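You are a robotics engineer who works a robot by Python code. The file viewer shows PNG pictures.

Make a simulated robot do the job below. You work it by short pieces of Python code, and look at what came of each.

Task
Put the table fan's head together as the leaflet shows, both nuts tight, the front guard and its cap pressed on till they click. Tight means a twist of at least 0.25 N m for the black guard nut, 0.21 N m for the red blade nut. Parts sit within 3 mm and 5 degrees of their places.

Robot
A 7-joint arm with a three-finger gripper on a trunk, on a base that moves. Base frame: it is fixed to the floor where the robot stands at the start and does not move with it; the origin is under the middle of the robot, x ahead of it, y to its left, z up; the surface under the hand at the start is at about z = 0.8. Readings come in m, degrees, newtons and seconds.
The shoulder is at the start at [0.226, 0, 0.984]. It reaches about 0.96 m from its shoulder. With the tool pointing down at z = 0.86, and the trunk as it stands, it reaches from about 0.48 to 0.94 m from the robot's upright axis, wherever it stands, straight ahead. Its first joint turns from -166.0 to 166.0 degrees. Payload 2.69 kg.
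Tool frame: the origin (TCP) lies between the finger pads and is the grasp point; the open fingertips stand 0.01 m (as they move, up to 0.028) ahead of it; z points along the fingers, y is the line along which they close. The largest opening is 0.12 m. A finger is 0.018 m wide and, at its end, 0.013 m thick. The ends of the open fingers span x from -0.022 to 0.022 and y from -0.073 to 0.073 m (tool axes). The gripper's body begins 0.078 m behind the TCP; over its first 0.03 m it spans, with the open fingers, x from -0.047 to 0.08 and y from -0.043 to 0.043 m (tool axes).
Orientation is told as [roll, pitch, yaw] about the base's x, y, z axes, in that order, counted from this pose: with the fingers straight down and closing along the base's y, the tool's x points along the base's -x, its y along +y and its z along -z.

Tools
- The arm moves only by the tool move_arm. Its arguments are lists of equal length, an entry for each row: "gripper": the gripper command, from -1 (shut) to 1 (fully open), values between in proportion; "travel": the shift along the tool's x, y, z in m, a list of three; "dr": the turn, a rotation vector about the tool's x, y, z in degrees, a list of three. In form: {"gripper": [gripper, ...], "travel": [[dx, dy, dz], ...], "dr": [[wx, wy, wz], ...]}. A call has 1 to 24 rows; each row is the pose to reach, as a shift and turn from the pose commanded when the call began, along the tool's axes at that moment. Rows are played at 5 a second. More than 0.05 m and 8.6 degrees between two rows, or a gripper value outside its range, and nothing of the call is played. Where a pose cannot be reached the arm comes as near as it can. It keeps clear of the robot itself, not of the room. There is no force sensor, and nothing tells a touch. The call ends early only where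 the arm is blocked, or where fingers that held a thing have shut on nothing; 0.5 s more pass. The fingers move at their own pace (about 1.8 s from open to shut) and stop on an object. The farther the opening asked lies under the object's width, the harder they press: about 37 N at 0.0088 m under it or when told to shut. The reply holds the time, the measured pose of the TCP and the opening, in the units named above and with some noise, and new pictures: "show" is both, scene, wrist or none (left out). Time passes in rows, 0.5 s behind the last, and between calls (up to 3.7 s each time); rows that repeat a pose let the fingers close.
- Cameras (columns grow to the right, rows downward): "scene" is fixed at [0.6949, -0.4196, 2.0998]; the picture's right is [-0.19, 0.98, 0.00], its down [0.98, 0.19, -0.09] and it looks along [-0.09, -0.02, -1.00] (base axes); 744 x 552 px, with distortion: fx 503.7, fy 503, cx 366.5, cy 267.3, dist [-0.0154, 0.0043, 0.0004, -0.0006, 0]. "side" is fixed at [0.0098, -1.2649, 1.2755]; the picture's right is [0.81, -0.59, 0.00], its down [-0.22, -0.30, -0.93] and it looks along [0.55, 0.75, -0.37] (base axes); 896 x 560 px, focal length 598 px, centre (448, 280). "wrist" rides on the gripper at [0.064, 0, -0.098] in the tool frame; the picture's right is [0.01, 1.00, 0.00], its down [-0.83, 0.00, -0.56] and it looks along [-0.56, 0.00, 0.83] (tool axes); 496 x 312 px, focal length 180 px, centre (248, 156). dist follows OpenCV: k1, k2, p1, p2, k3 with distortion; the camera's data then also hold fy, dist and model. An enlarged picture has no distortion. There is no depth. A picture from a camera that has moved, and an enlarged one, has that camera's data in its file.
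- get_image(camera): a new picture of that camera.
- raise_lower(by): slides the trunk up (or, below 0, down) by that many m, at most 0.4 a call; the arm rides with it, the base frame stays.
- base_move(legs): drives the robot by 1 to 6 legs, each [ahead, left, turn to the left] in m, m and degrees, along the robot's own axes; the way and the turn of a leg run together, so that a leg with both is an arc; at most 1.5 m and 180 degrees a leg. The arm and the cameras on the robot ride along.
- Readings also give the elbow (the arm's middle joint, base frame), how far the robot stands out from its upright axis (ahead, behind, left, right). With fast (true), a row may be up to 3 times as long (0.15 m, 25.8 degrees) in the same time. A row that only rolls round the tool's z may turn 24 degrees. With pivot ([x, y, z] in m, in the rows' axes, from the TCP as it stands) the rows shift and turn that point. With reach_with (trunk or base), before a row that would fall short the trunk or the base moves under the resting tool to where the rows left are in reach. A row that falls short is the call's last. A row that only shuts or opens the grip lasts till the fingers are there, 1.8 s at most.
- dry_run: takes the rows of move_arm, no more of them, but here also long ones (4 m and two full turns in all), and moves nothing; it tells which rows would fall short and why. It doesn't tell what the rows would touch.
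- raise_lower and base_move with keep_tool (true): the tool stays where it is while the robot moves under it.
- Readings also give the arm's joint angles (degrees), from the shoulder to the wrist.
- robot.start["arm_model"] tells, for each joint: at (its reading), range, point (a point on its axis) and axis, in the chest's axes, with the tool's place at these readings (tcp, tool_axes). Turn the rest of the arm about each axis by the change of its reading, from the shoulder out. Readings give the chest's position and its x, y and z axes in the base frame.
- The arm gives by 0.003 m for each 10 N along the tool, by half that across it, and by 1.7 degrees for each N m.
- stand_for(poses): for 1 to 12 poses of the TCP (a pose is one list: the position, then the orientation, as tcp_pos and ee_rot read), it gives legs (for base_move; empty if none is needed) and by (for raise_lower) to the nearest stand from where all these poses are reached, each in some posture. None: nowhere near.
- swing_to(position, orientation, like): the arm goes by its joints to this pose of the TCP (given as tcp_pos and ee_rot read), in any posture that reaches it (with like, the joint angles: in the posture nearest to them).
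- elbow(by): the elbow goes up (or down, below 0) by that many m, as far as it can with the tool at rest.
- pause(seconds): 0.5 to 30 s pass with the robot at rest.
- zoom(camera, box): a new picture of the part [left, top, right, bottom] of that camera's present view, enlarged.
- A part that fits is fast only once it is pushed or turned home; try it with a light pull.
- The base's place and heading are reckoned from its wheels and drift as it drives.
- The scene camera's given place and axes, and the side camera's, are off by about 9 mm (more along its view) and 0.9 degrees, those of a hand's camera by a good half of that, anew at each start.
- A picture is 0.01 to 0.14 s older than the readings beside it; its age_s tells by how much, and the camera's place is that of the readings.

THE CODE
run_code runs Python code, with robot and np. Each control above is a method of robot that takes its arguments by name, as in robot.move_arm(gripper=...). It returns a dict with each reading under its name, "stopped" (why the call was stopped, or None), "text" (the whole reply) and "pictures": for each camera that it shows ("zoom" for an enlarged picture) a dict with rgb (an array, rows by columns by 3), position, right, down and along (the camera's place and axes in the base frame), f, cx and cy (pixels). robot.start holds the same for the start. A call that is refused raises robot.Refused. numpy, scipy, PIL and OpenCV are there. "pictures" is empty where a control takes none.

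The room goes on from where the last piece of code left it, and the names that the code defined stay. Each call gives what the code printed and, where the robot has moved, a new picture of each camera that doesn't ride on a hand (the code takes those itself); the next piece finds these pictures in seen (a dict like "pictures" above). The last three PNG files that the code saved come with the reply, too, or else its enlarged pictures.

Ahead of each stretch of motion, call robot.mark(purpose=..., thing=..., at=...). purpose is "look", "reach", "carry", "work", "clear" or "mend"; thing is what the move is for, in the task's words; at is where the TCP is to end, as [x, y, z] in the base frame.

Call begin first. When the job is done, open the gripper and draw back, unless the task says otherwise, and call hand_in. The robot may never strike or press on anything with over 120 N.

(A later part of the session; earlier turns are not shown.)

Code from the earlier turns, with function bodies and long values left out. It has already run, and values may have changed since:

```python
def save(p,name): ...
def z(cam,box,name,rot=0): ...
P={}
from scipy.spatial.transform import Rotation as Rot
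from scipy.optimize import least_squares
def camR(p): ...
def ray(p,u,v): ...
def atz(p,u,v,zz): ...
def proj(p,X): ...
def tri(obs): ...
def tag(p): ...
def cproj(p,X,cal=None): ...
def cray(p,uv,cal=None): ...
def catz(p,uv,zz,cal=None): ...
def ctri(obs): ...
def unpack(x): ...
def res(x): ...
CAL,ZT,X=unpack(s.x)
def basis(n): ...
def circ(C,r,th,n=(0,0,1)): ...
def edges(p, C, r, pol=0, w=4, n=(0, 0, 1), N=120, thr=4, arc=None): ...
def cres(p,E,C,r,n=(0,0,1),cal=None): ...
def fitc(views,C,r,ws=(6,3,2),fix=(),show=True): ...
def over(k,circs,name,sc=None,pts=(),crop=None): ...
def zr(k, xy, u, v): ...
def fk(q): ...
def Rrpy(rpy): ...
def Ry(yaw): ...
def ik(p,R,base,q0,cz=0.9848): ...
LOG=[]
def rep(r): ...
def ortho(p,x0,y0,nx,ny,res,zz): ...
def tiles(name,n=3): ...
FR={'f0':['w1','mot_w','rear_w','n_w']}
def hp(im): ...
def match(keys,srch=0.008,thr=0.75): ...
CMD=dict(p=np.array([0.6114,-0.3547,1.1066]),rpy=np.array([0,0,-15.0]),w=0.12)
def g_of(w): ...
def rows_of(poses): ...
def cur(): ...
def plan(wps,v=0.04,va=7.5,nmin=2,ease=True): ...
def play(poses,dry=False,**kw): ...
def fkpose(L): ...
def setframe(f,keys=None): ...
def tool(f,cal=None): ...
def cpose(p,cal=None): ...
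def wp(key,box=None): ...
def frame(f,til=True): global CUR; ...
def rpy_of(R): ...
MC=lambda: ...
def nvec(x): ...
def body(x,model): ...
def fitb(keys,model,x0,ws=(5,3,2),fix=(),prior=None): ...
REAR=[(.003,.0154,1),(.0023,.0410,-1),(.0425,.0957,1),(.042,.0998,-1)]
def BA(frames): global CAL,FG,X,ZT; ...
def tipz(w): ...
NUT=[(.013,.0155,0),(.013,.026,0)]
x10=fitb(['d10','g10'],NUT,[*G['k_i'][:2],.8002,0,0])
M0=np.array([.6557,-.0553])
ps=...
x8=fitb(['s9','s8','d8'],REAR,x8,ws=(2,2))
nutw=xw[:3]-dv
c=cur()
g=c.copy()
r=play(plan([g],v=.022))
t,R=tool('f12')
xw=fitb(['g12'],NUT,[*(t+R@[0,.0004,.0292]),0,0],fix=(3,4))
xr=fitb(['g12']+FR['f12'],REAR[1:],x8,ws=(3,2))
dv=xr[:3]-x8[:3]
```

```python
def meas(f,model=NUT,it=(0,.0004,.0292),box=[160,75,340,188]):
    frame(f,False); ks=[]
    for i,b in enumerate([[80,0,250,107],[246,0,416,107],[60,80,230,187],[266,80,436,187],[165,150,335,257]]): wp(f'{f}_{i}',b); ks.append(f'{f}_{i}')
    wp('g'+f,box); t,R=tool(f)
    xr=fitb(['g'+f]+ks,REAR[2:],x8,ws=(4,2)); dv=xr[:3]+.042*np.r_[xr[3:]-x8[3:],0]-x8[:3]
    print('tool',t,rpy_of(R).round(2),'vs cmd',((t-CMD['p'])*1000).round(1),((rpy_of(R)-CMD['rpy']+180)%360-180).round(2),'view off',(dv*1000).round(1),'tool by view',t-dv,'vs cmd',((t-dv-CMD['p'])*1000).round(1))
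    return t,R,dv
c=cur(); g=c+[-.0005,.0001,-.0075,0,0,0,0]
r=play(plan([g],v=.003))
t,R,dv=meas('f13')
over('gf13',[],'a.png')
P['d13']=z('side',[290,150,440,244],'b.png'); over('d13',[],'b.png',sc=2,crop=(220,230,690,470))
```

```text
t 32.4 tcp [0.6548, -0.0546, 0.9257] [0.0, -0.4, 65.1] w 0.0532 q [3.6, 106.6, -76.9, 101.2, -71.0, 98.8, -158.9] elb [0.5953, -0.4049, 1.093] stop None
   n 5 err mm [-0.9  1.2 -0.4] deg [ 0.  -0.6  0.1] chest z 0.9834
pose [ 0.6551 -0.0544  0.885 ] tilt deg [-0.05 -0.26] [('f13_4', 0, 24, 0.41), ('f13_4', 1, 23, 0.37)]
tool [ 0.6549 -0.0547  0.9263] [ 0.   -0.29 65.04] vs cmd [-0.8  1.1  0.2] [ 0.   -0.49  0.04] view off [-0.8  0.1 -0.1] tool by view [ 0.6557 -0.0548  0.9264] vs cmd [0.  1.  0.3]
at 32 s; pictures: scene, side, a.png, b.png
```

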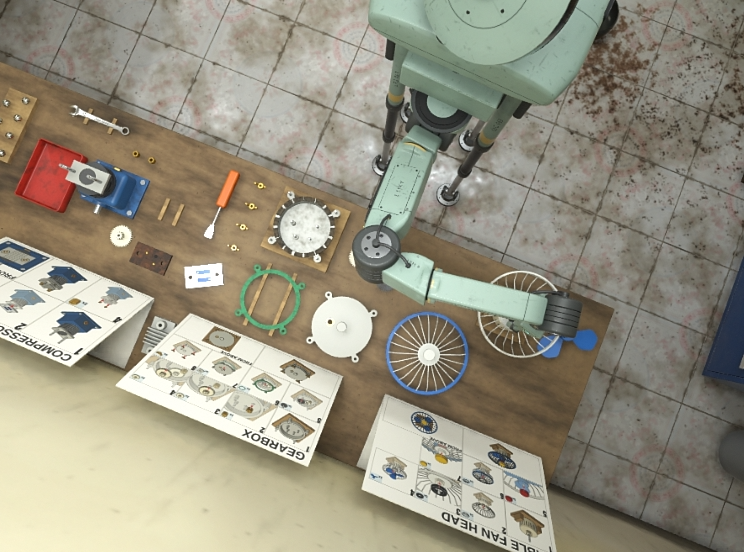

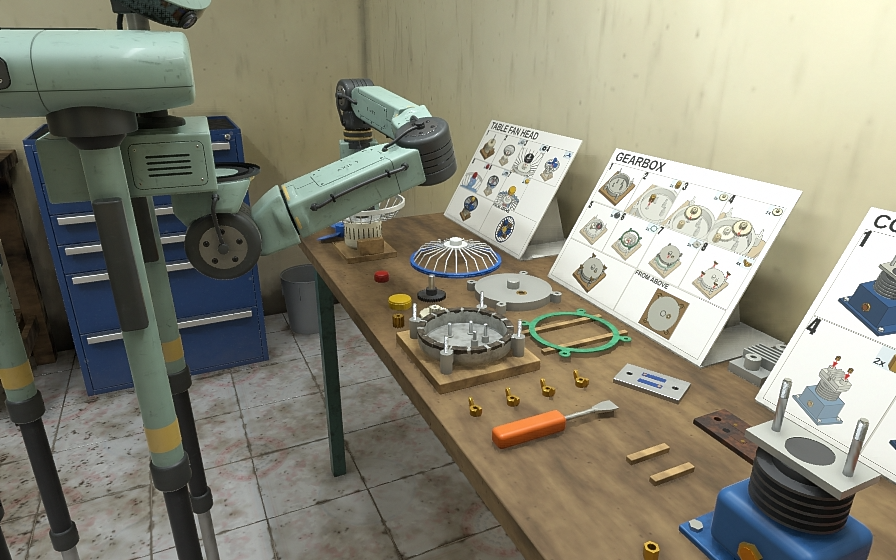

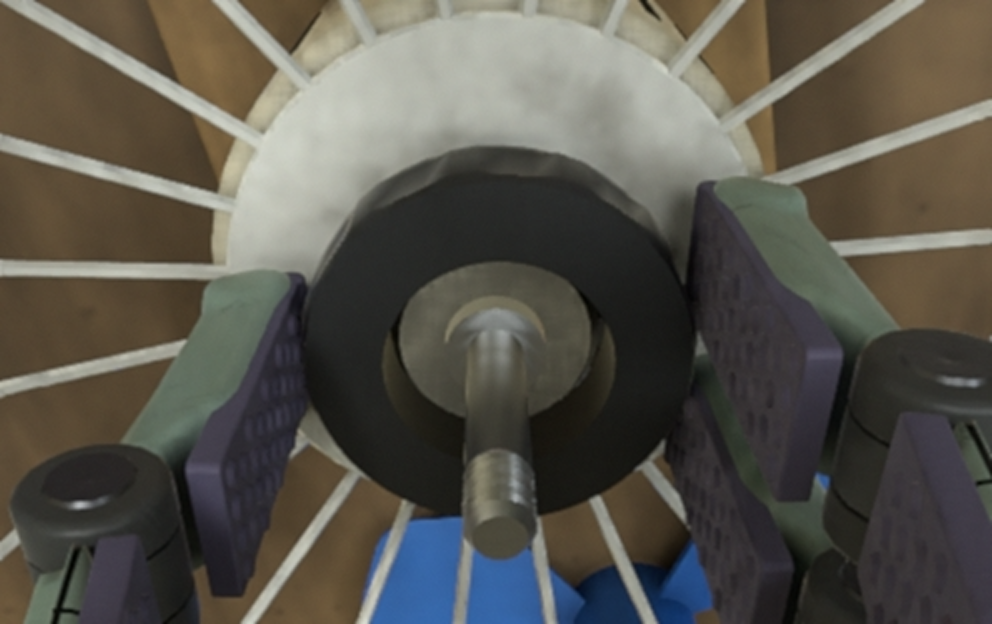

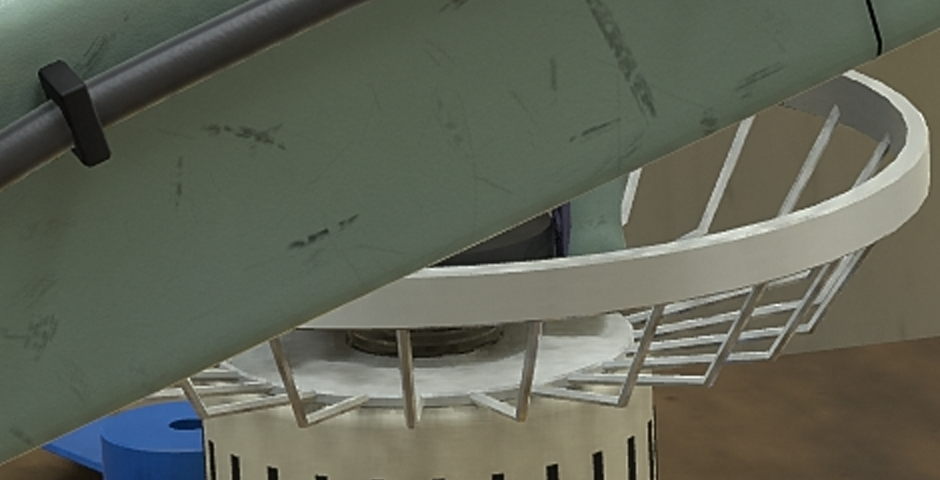

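```python
def REF(): return [(np.r_[x8[:2],x8[2]+.0425],.0957,1),(np.r_[x8[:2],x8[2]+.042],.0998,-1)]
def locate(f,ks,refs=None,ws=(5,3,2),pts=()):
    refs=refs or REF()
    for w in ws:
        Es=[(P[k],C,r_,edges(P[k],C,r_,pol,w,N=360 if r_>.05 else 90,thr=3)) for k in ks for C,r_,pol in refs]
        def fn(x):
            cal=dict(CAL); cal[f]=x
            rr=np.concatenate([cres(p,E,C,r_,cal=cal) for p,C,r_,E in Es])/.6
            rp=[(cproj(P[k],Xp,cal)[0]-uv)/.15 for k,Xp,uv in pts]
            return np.concatenate([np.sign(rr)*np.sqrt(.5*np.log1p(rr**2/.5)),x/np.r_[[.0005]*3,np.radians([.05]*3)]]+rp)
        CAL[f]=least_squares(fn,CAL[f],x_scale=1e-3).x
    t,R=tool(f)
    print('loc',f,t,rpy_of(R).round(2),'corr',(CAL[f][:3]*1000).round(1),'| vs cmd mm',((t-CMD['p'])*1000).round(1),'deg',((rpy_of(R)-CMD['rpy']+180)%360-180).round(2),'n',sum(len(e[3]) for e in Es))
    return t,R
def meas(f,box=[160,75,340,188],refs=None):
    frame(f,False); ks=[]
    for i,b in enumerate([[60,0,250,120],[246,0,436,120],[60,115,250,235],[246,115,436,235]]): wp(f'{f}_{i}',b); ks.append(f'{f}_{i}')
    wp('g'+f,box); FR[f]=ks
    return locate(f,ks,refs)
locate('f11',FR['f11']);locate('f12',FR['f12']);locate('f13',['f13']+[f'f13_{i}' for i in range(5)])
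c=cur(); g=c+[.0003,-.0003,-.005,0,0,0,0]
r=play(plan([g],v=.0025))
t,R=meas('f14')
over('gf14',MC()[:1],'a.png');over('w',body(x8,REAR),'c.png')
P['d14']=z('side',[290,150,440,244],'b.png'); over('d14',[],'b.png',sc=2,crop=(220,230,690,470))
```

```text
loc f11 [ 0.6557 -0.0545  0.9998] [-0.02 -0.19 65.11] corr [ 0.5 -0.5 -0.6] | vs cmd mm [-0.   1.3 73.8] deg [-0.02 -0.39  0.11] n 840
loc f12 [ 0.6568 -0.0551  0.9334] [-0.01 -0.14 65.03] corr [0.5 0.3 0.3] | vs cmd mm [1.1 0.7 7.4] deg [-0.01 -0.34  0.03] n 634
loc f13 [ 0.6557 -0.0551  0.9263] [-0.01 -0.19 65.04] corr [ 0.8 -0.4  0. ] | vs cmd mm [0.  0.7 0.3] deg [-0.01 -0.39  0.04] n 916
t 33.3 tcp [0.6554, -0.0556, 0.9222] [-0.1, -0.4, 65.1] w 0.0532 q [3.7, 106.4, -77.2, 101.5, -71.4, 98.5, -158.9] elb [0.5969, -0.4045, 1.0923] stop None
   n 4 err mm [-0.6  0.5  1.1] deg [-0.1 -0.6  0.1] chest z 0.9835
loc f14 [ 0.6561 -0.0552  0.923 ] [-0.08 -0.26 65.06] corr [0.6 0.2 0.1] | vs cmd mm [0.1 0.9 1.9] deg [-0.08 -0.46  0.06] n 357
at 33 s; pictures: scene, side, a.png, c.png, b.png
```

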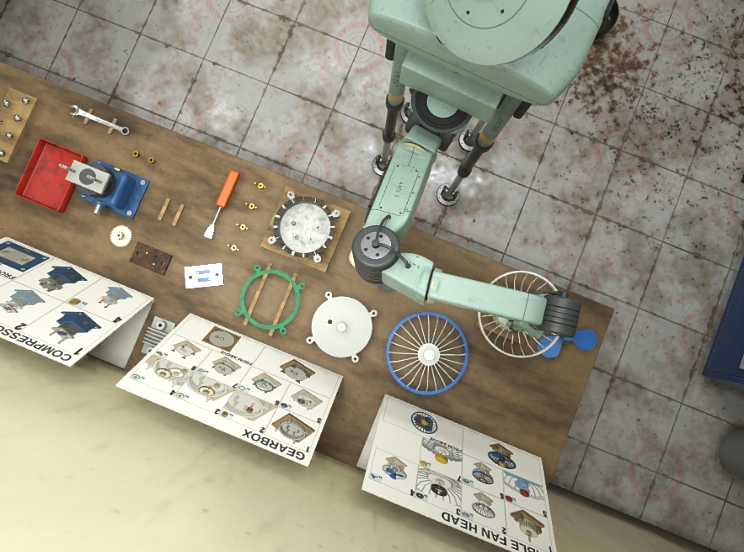

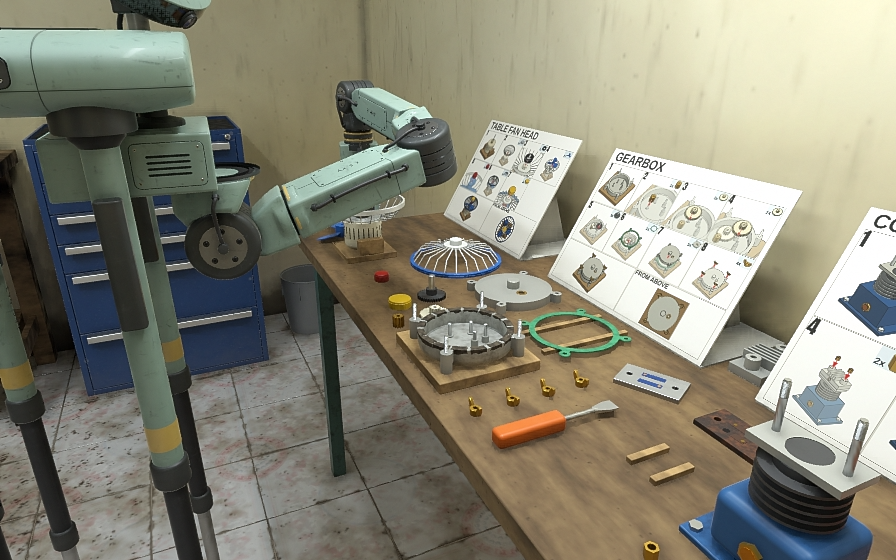

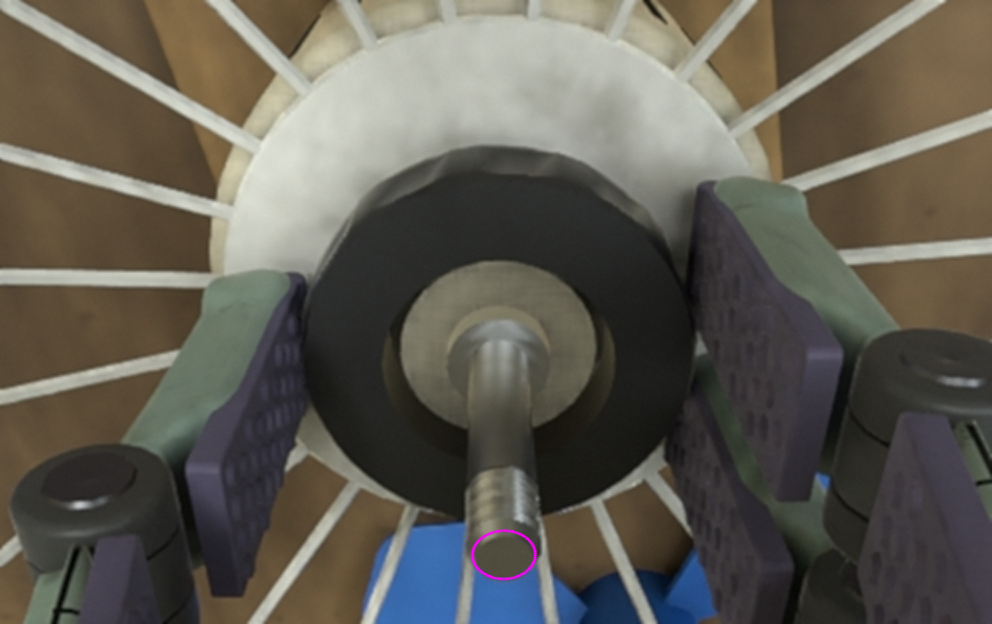

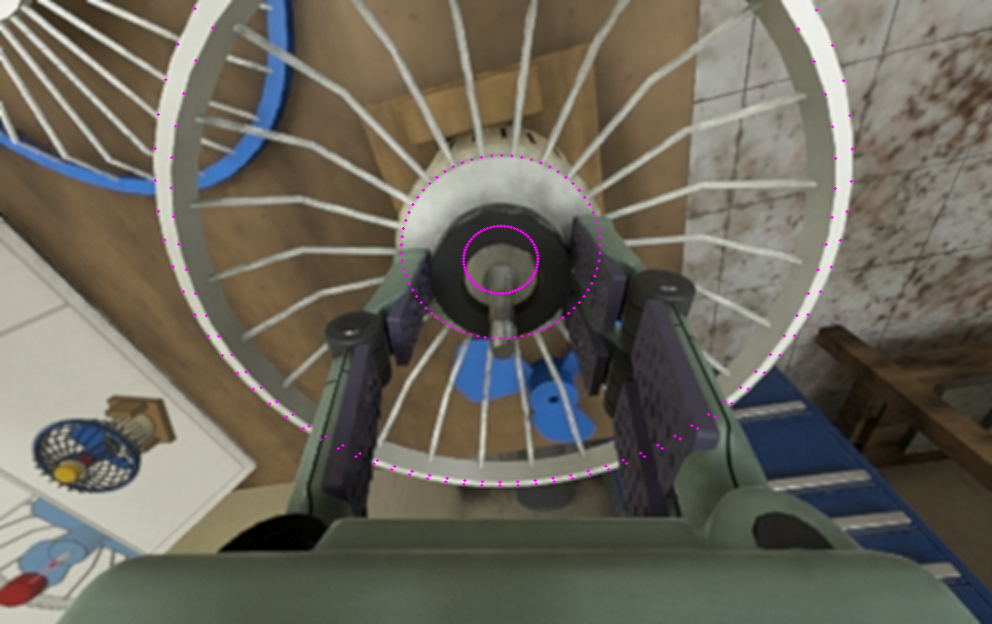

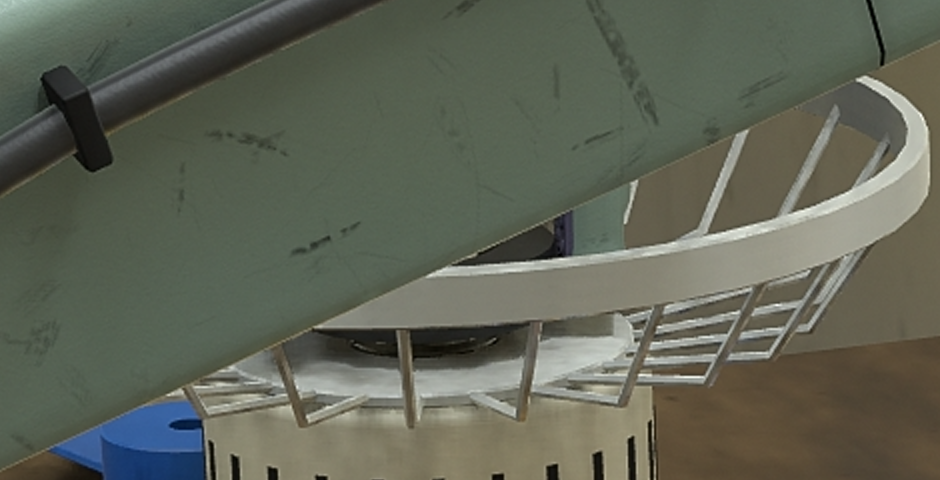

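```python
def turn(deg,dz=0,step=21,w=None,pre=(),post=(),dxy=(0,0)):
    # deg>0: clockwise seen from above; dz>0: down; pre/post: openings played before/after
    Rc=Rrpy(CMD['rpy']); w=CMD['w'] if w is None else w
    n=1
    while True:
        wt=np.minimum(1,np.minimum((np.arange(n)+1)/2,(n-np.arange(n))/2))
        if wt.sum()*step>=abs(deg): break
        n+=1
    u=np.cumsum(wt)/wt.sum(); tv=Rc.T@np.array([dxy[0],dxy[1],-dz])
    Gs=[g_of(a) for a in pre]+[g_of(w)]*n+[g_of(a) for a in post]
    u=np.r_[np.zeros(len(pre)),u,np.ones(len(post))]
    r=robot.move_arm(gripper=Gs,travel=[(tv*a).tolist() for a in u],dr=[[0,0,float(deg*a)] for a in u])
    e=rpy_of(Rc@Rot.from_euler('z',deg,degrees=True).as_matrix()); y=CMD['rpy'][2]-deg; e[2]=y+(e[2]-y+180)%360-180
    CMD.update(p=CMD['p']+Rc@tv,rpy=e,w=post[-1] if post else w); rep(r); LOG[-1]['cmd']=cur()
    print('   n',len(u),'err mm',np.round((np.array(r['tcp_pos'])-CMD['p'])*1000,1),'deg',np.round((np.array(r['ee_rot'])-e+180)%360-180,2),[l for l in r['text'].split('\n') if 'allow' in l])
    if r['stopped'] or 'short' in r['text']: print(r['text'])
    return r
P['ref_s']=robot.zoom(camera='scene',box=[458,270,582,362])['pictures']['zoom']
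P['ref_d']=robot.zoom(camera='side',box=[290,180,440,274])['pictures']['zoom']
robot.mark(purpose='work',thing='black guard nut',at=[M0[0],M0[1],0.917])
r=turn(160,.001)
t,R=meas('f15')
over('gf15',MC()[:1],'a.png');over('w',body(x8,REAR),'c.png')
P['d15']=z('side',[290,180,440,274],'b.png')
```

```text
t 35.6 tcp [0.6548, -0.0539, 0.9224] [-0.1, -0.1, -95.0] w 0.0532 q [4.6, 112.8, -82.5, 101.2, -66.1, 92.6, -1.3] elb [0.5852, -0.4061, 1.1277] stop None
   n 9 err mm [-1.2  2.2  2.3] deg [-0.03  0.09 -0.  ] ["joints allow a turn about the tool's z of: [170.0, -170.0]"]
loc f15 [ 0.6556 -0.0547  0.9221] [ -0.09  -0.05 -95.03] corr [-0.  -0.6  0.3] | vs cmd mm [-0.4  1.4  2. ] deg [-0.02  0.13 -0.03] n 347
at 36 s; pictures: scene, side, a.png, c.png, b.png
```

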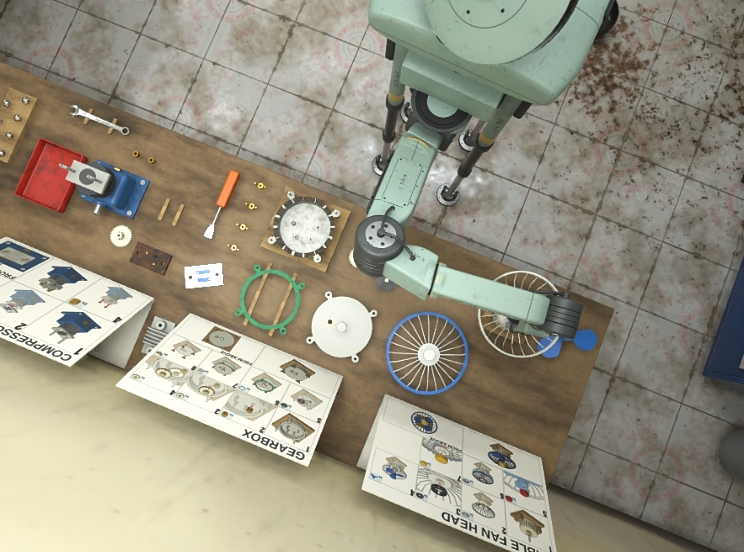

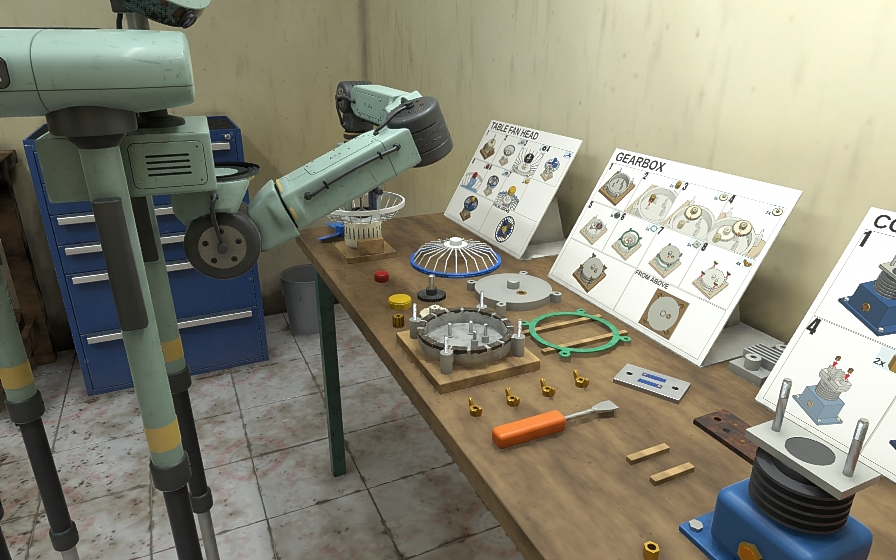

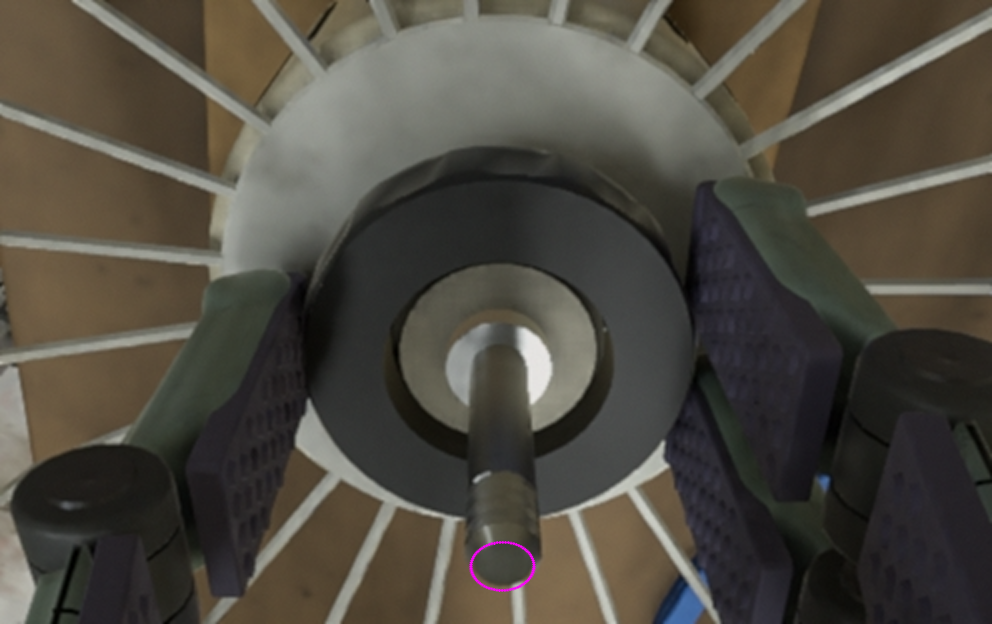

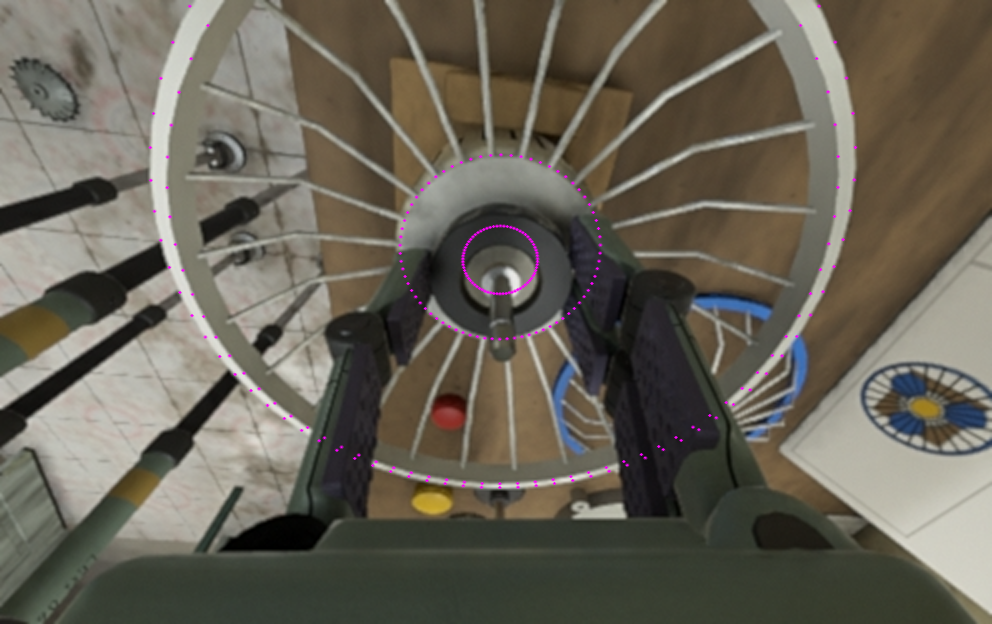

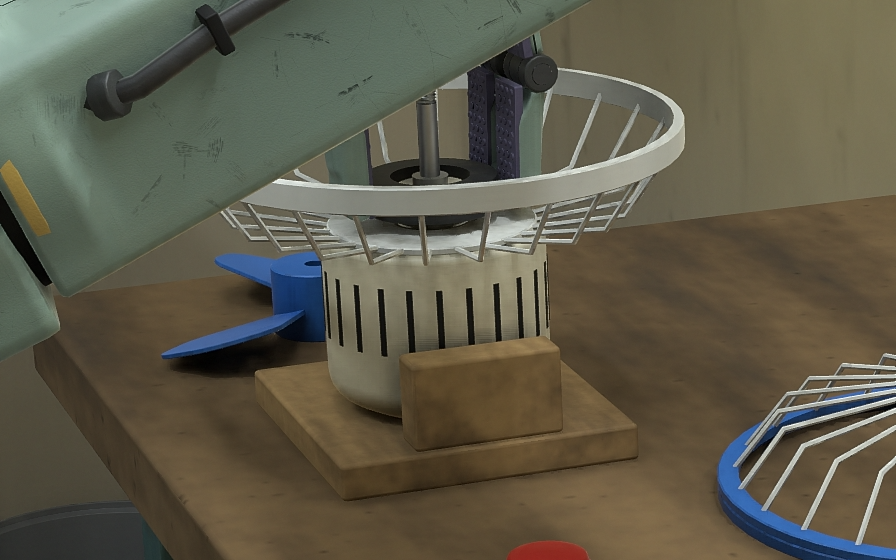

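```python
def nutz(keys,z0):
    return fitb(keys,NUT,[*M0,z0,0,0],fix=(3,4),ws=(4,2,2))
xn=nutz(['gf15'],.892); print(R.T@(xn[:3]-t))
xn2=fitb(['d15'],[(.013,.0155,0,{'d15':(0,130)}),(.013,.026,0,{'d15':(30,110)}),(0,.0265,1,{'d15':(190,290)})],[*M0,.892,0,0],fix=(0,1,3,4),ws=(6,3,2))
xn3=fitb(['d14'],[(0,.0265,1,{'d14':(190,290)})],[*M0,.894,0,0],fix=(0,1,3,4),ws=(3,2))
over('d15',body(xn2,NUT+[(0,.0265)]),'a.png',sc=4,crop=(310,130,560,280))
over('d14',body(xn3,NUT+[(0,.0265)]),'b.png',sc=4,crop=(310,308,560,458))
over('gf15',body(xn,NUT),'c.png')
```

```text
pose [ 0.6559 -0.055   0.8929] tilt deg [0. 0.] [('gf15', 0, 89, 0.13), ('gf15', 1, 95, 0.2)]
[-0.0002  0.0004  0.0292]
pose [ 0.6557 -0.0553  0.8932] tilt deg [0. 0.] [('d15', 0, 95, 0.08), ('d15', 1, 96, 0.09), ('d15', 2, 67, 0.76)]
pose [ 0.6557 -0.0553  0.8944] tilt deg [0. 0.] [('d14', 0, 62, 0.16)]
at 36 s; pictures: a.png, b.png, c.png
```

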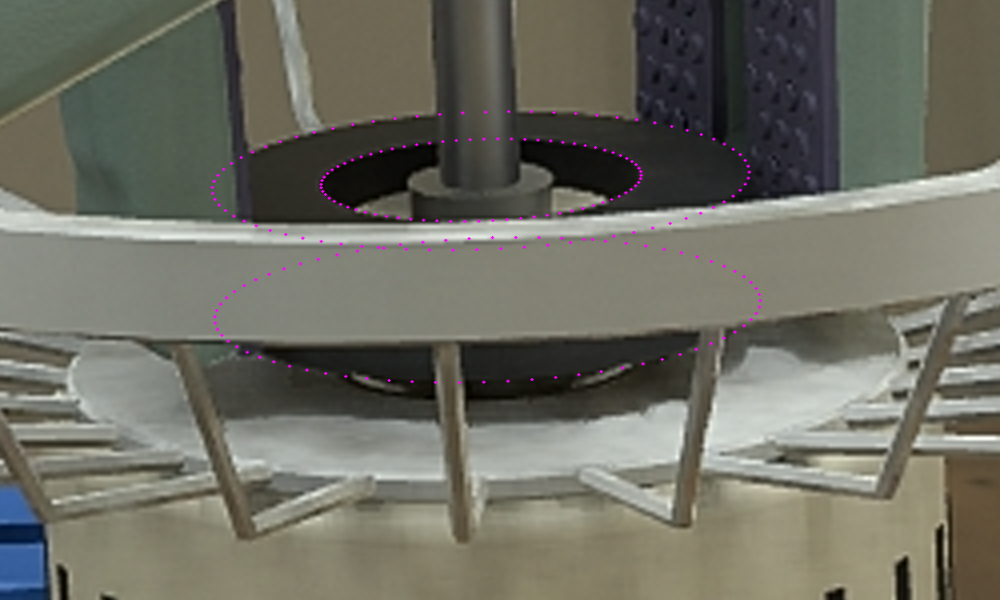

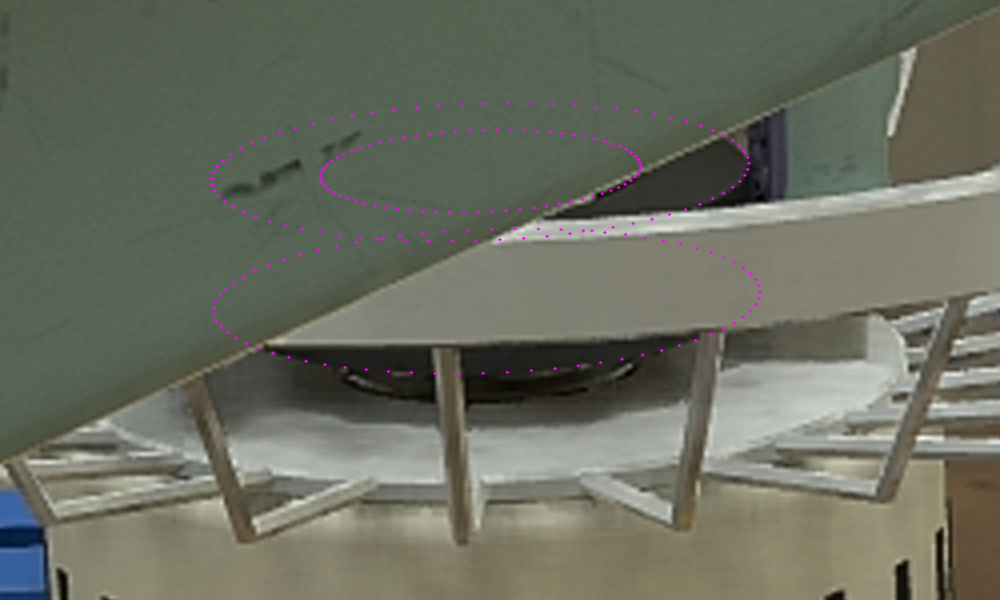

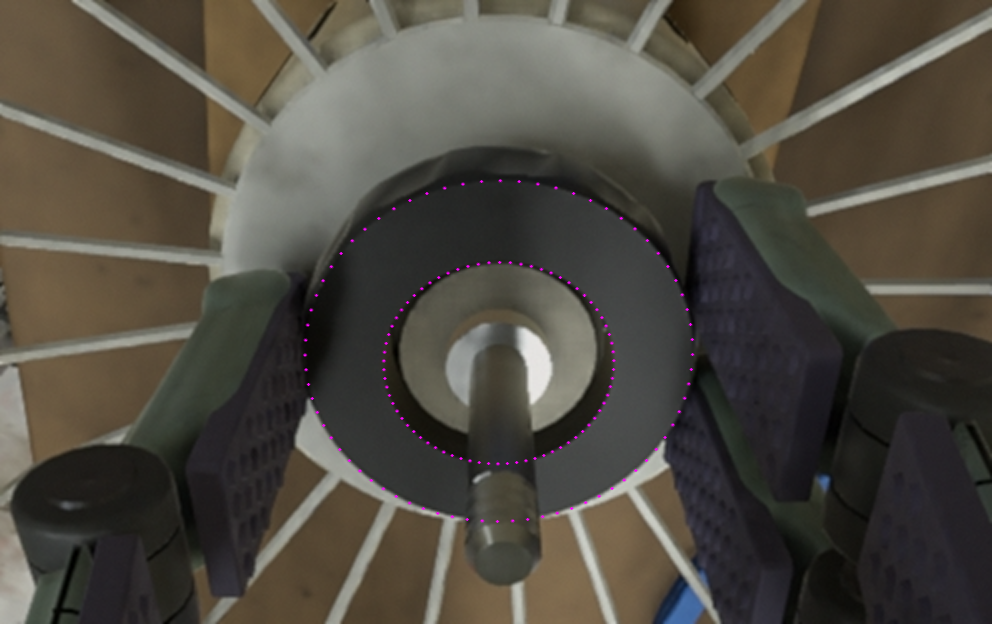

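```python
def nutcheck(f,z0):
    global t,R
    t,R=meas(f)
    xn=nutz(['g'+f],z0); print('in tool',R.T@(xn[:3]-t))
    k='d'+f; P[k]=robot.zoom(camera='side',box=[290,180,440,274])['pictures']['zoom']
    x2=fitb([k],[(.013,.0155,0,{k:(0,130)}),(.013,.026,0,{k:(30,110)})],[*M0,xn[2],0,0],fix=(0,1,3,4),ws=(3,2))
    over('g'+f,[],'a.png'); over(k,[],'b.png',sc=2,crop=(200,60,700,510))
r=turn(165,.0011)
nutcheck('f16',.892)
```

```text
t 37.8 tcp [0.6557, -0.0557, 0.9201] [-0.2, 0.0, 100.1] w 0.0528 q [4.7, 112.9, -82.6, 101.4, -66.3, 92.2, 163.6] elb [0.5833, -0.4076, 1.1284] stop None
   n 9 err mm [-0.3  0.4  1.1] deg [-0.31 -0.16  0.1 ] ["joints allow a turn about the tool's z of: [10.0, -340.0]"]
loc f16 [ 0.6562 -0.055   0.9211] [ -0.15   0.09 100.12] corr [0.1 0.2 0.1] | vs cmd mm [0.2 1.1 2.1] deg [-0.27 -0.07  0.12] n 345
pose [ 0.6561 -0.0561  0.8934] tilt deg [0. 0.] [('gf16', 0, 34, 0.36), ('gf16', 1, 89, 0.28)]
in tool [0.0011 0.0003 0.0277]
pose [ 0.6557 -0.0553  0.8923] tilt deg [0. 0.] [('df16', 0, 60, 0.07), ('df16', 1, 51, 0.12)]
at 38 s; pictures: scene, side, a.png, b.png
```

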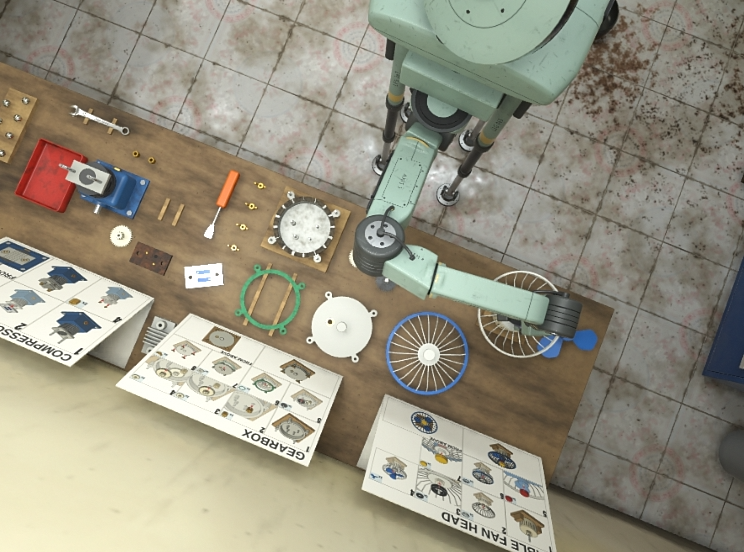

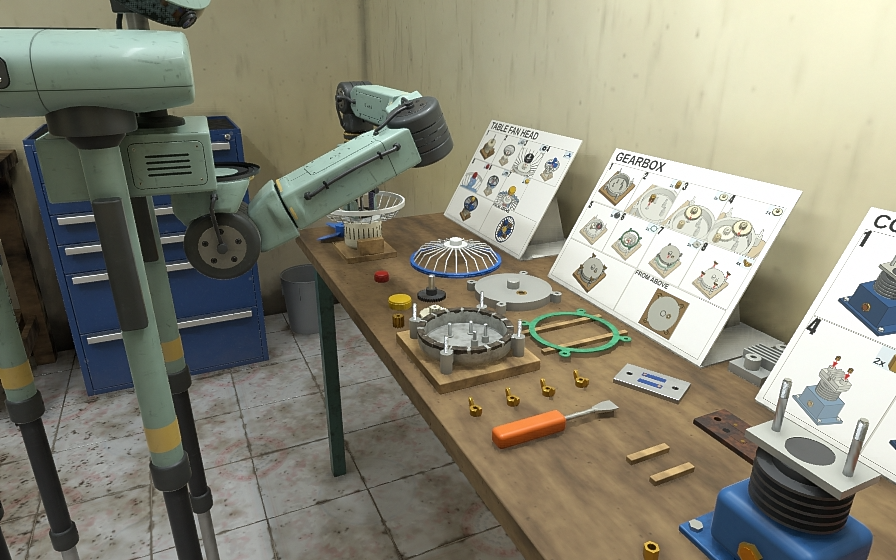

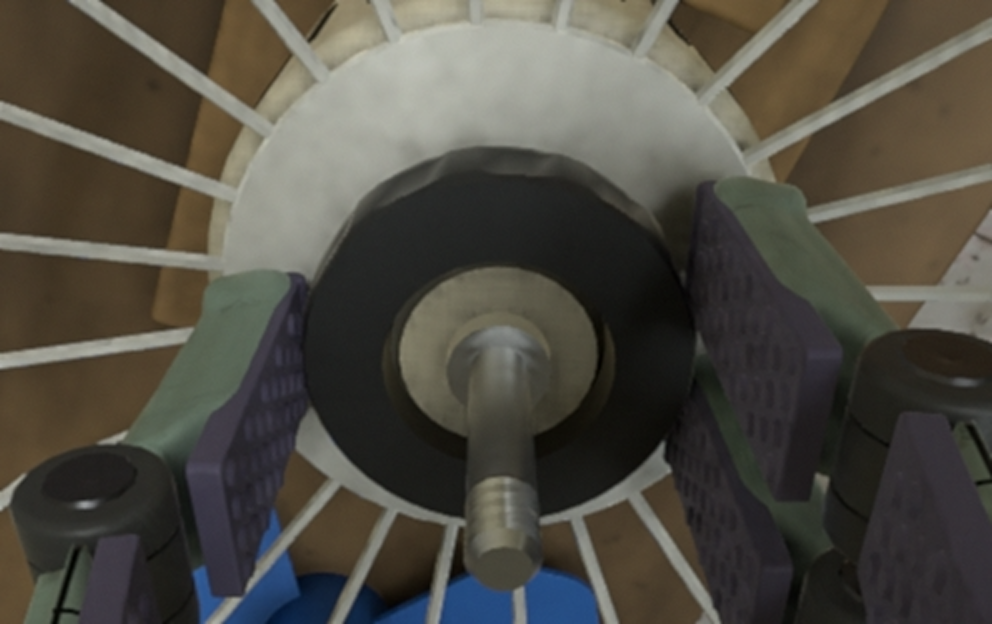

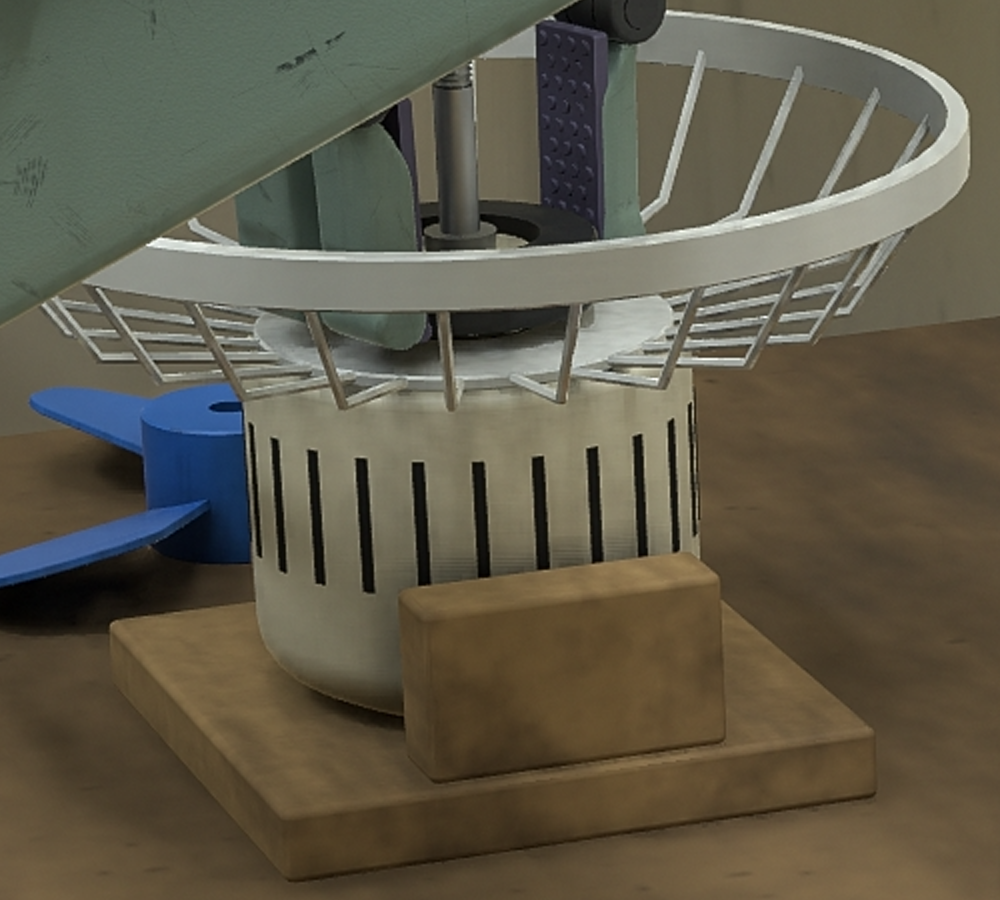

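```python
r=turn(-328,-.002,step=23.5,w=.066,pre=[.066])
r=turn(328,.0018,step=22,w=.049,pre=[.049])
nutcheck('f17',.8905)
```

```text
t 41.9 tcp [0.6554, -0.0562, 0.9205] [0.2, -0.1, 68.1] w 0.0659 q [2.6, 102.4, -74.5, 101.4, -74.3, 102.3, -160.9] elb [0.6044, -0.4011, 1.0678] stop None
   n 16 err mm [-0.6 -0.1 -0.5] deg [ 0.19 -0.3   0.1 ] ["joints allow a turn about the tool's z of: [340.0, -10.0]"]
t 46.1 tcp [0.6561, -0.0545, 0.9204] [-0.2, -0.1, 100.1] w 0.0534 q [5.0, 114.4, -83.8, 101.5, -65.0, 90.7, 162.9] elb [0.5786, -0.4107, 1.1323] stop None
   n 17 err mm [0.1 1.6 1.2] deg [-0.31 -0.26  0.1 ] ["joints allow a turn about the tool's z of: [10.0, -340.0]"]
loc f17 [ 0.6562 -0.0552  0.9198] [ -0.05   0.03 100.12] corr [ 0.6 -0.3 -0.9] | vs cmd mm [0.2 0.9 0.6] deg [-0.16 -0.13  0.12] n 342
pose [ 0.6559 -0.0551  0.8905] tilt deg [0. 0.] [('gf17', 0, 71, 0.24), ('gf17', 1, 60, 0.28)]
in tool [-0.0001  0.0002  0.0293]
pose [ 0.6557 -0.0553  0.8904] tilt deg [0. 0.] [('df17', 0, 59, 0.2), ('df17', 1, 51, 0.1)]
at 46 s; pictures: scene, side, a.png, b.png
```

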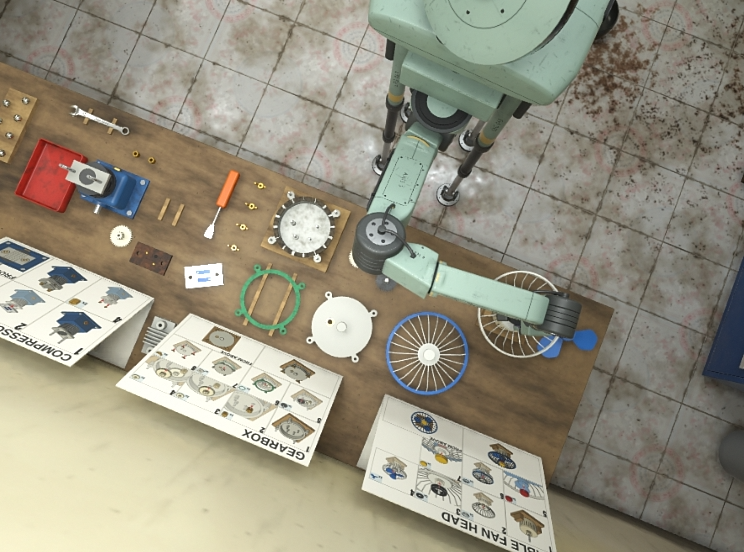

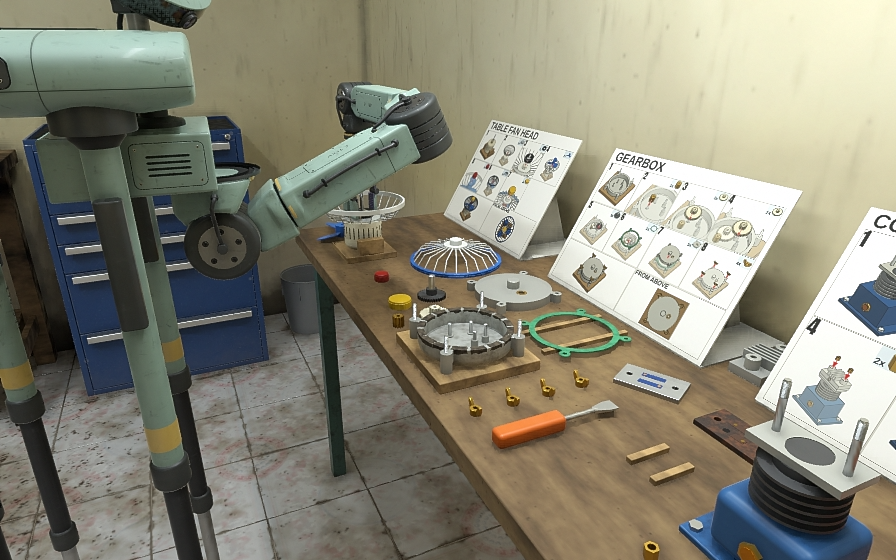

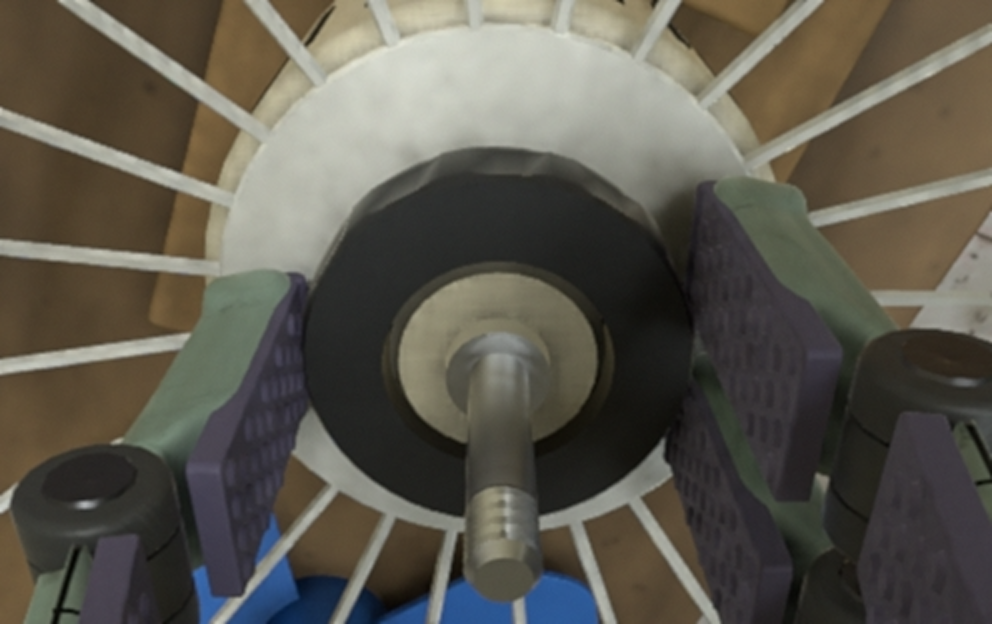

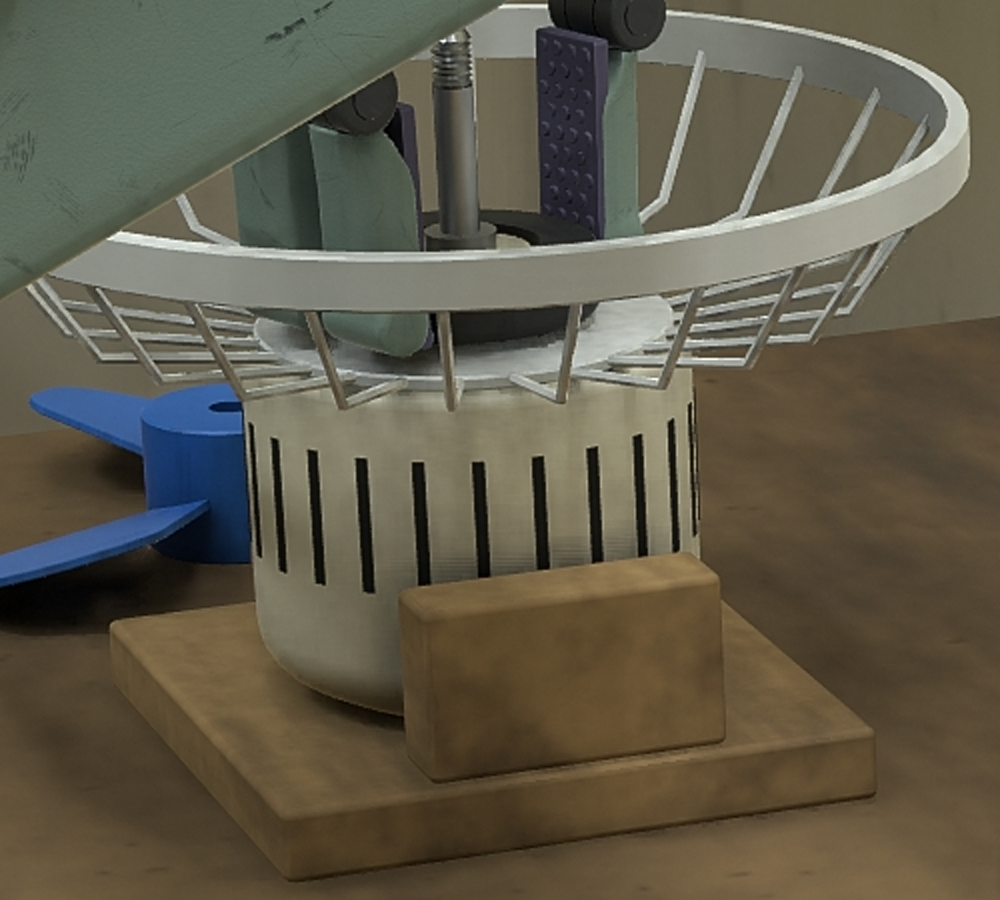

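```python
r=turn(-328,-.0004,step=23.5,w=.066,pre=[.066])
r=turn(328,.0018,step=22,w=.049,pre=[.049])
nutcheck('f18',.8886)
```

```text
t 50.2 tcp [0.6563, -0.0549, 0.9208] [0.0, -0.1, 68.4] w 0.0658 q [2.1, 100.8, -73.3, 101.5, -75.7, 103.8, -160.7] elb [0.6074, -0.401, 1.0602] stop None
   n 16 err mm [0.3 1.2 1.2] deg [-0.01 -0.3   0.4 ] ["joints allow a turn about the tool's z of: [340.0, -10.0]"]
t 54.5 tcp [0.6554, -0.0551, 0.9182] [0.0, 0.0, 99.9] w 0.0531 q [4.7, 113.0, -83.0, 101.6, -66.1, 91.8, 163.8] elb [0.5845, -0.4078, 1.1284] stop None
   n 17 err mm [-0.6  1.   0.4] deg [-0.11 -0.16 -0.1 ] ["joints allow a turn about the tool's z of: [10.0, -340.0]"]
loc f18 [ 0.6558 -0.0548  0.9188] [-0.02  0.12 99.92] corr [ 0.5 -0.2  0.7] | vs cmd mm [-0.2  1.3  1.1] deg [-0.14 -0.05 -0.08] n 339
pose [ 0.6559 -0.0551  0.8887] tilt deg [0. 0.] [('gf18', 0, 77, 0.33), ('gf18', 1, 59, 0.26)]
in tool [ 0.0003 -0.      0.0302]
pose [ 0.6557 -0.0553  0.8886] tilt deg [0. 0.] [('df18', 0, 64, 0.46), ('df18', 1, 53, 0.26)]
at 54 s; pictures: scene, side, a.png, b.png
```

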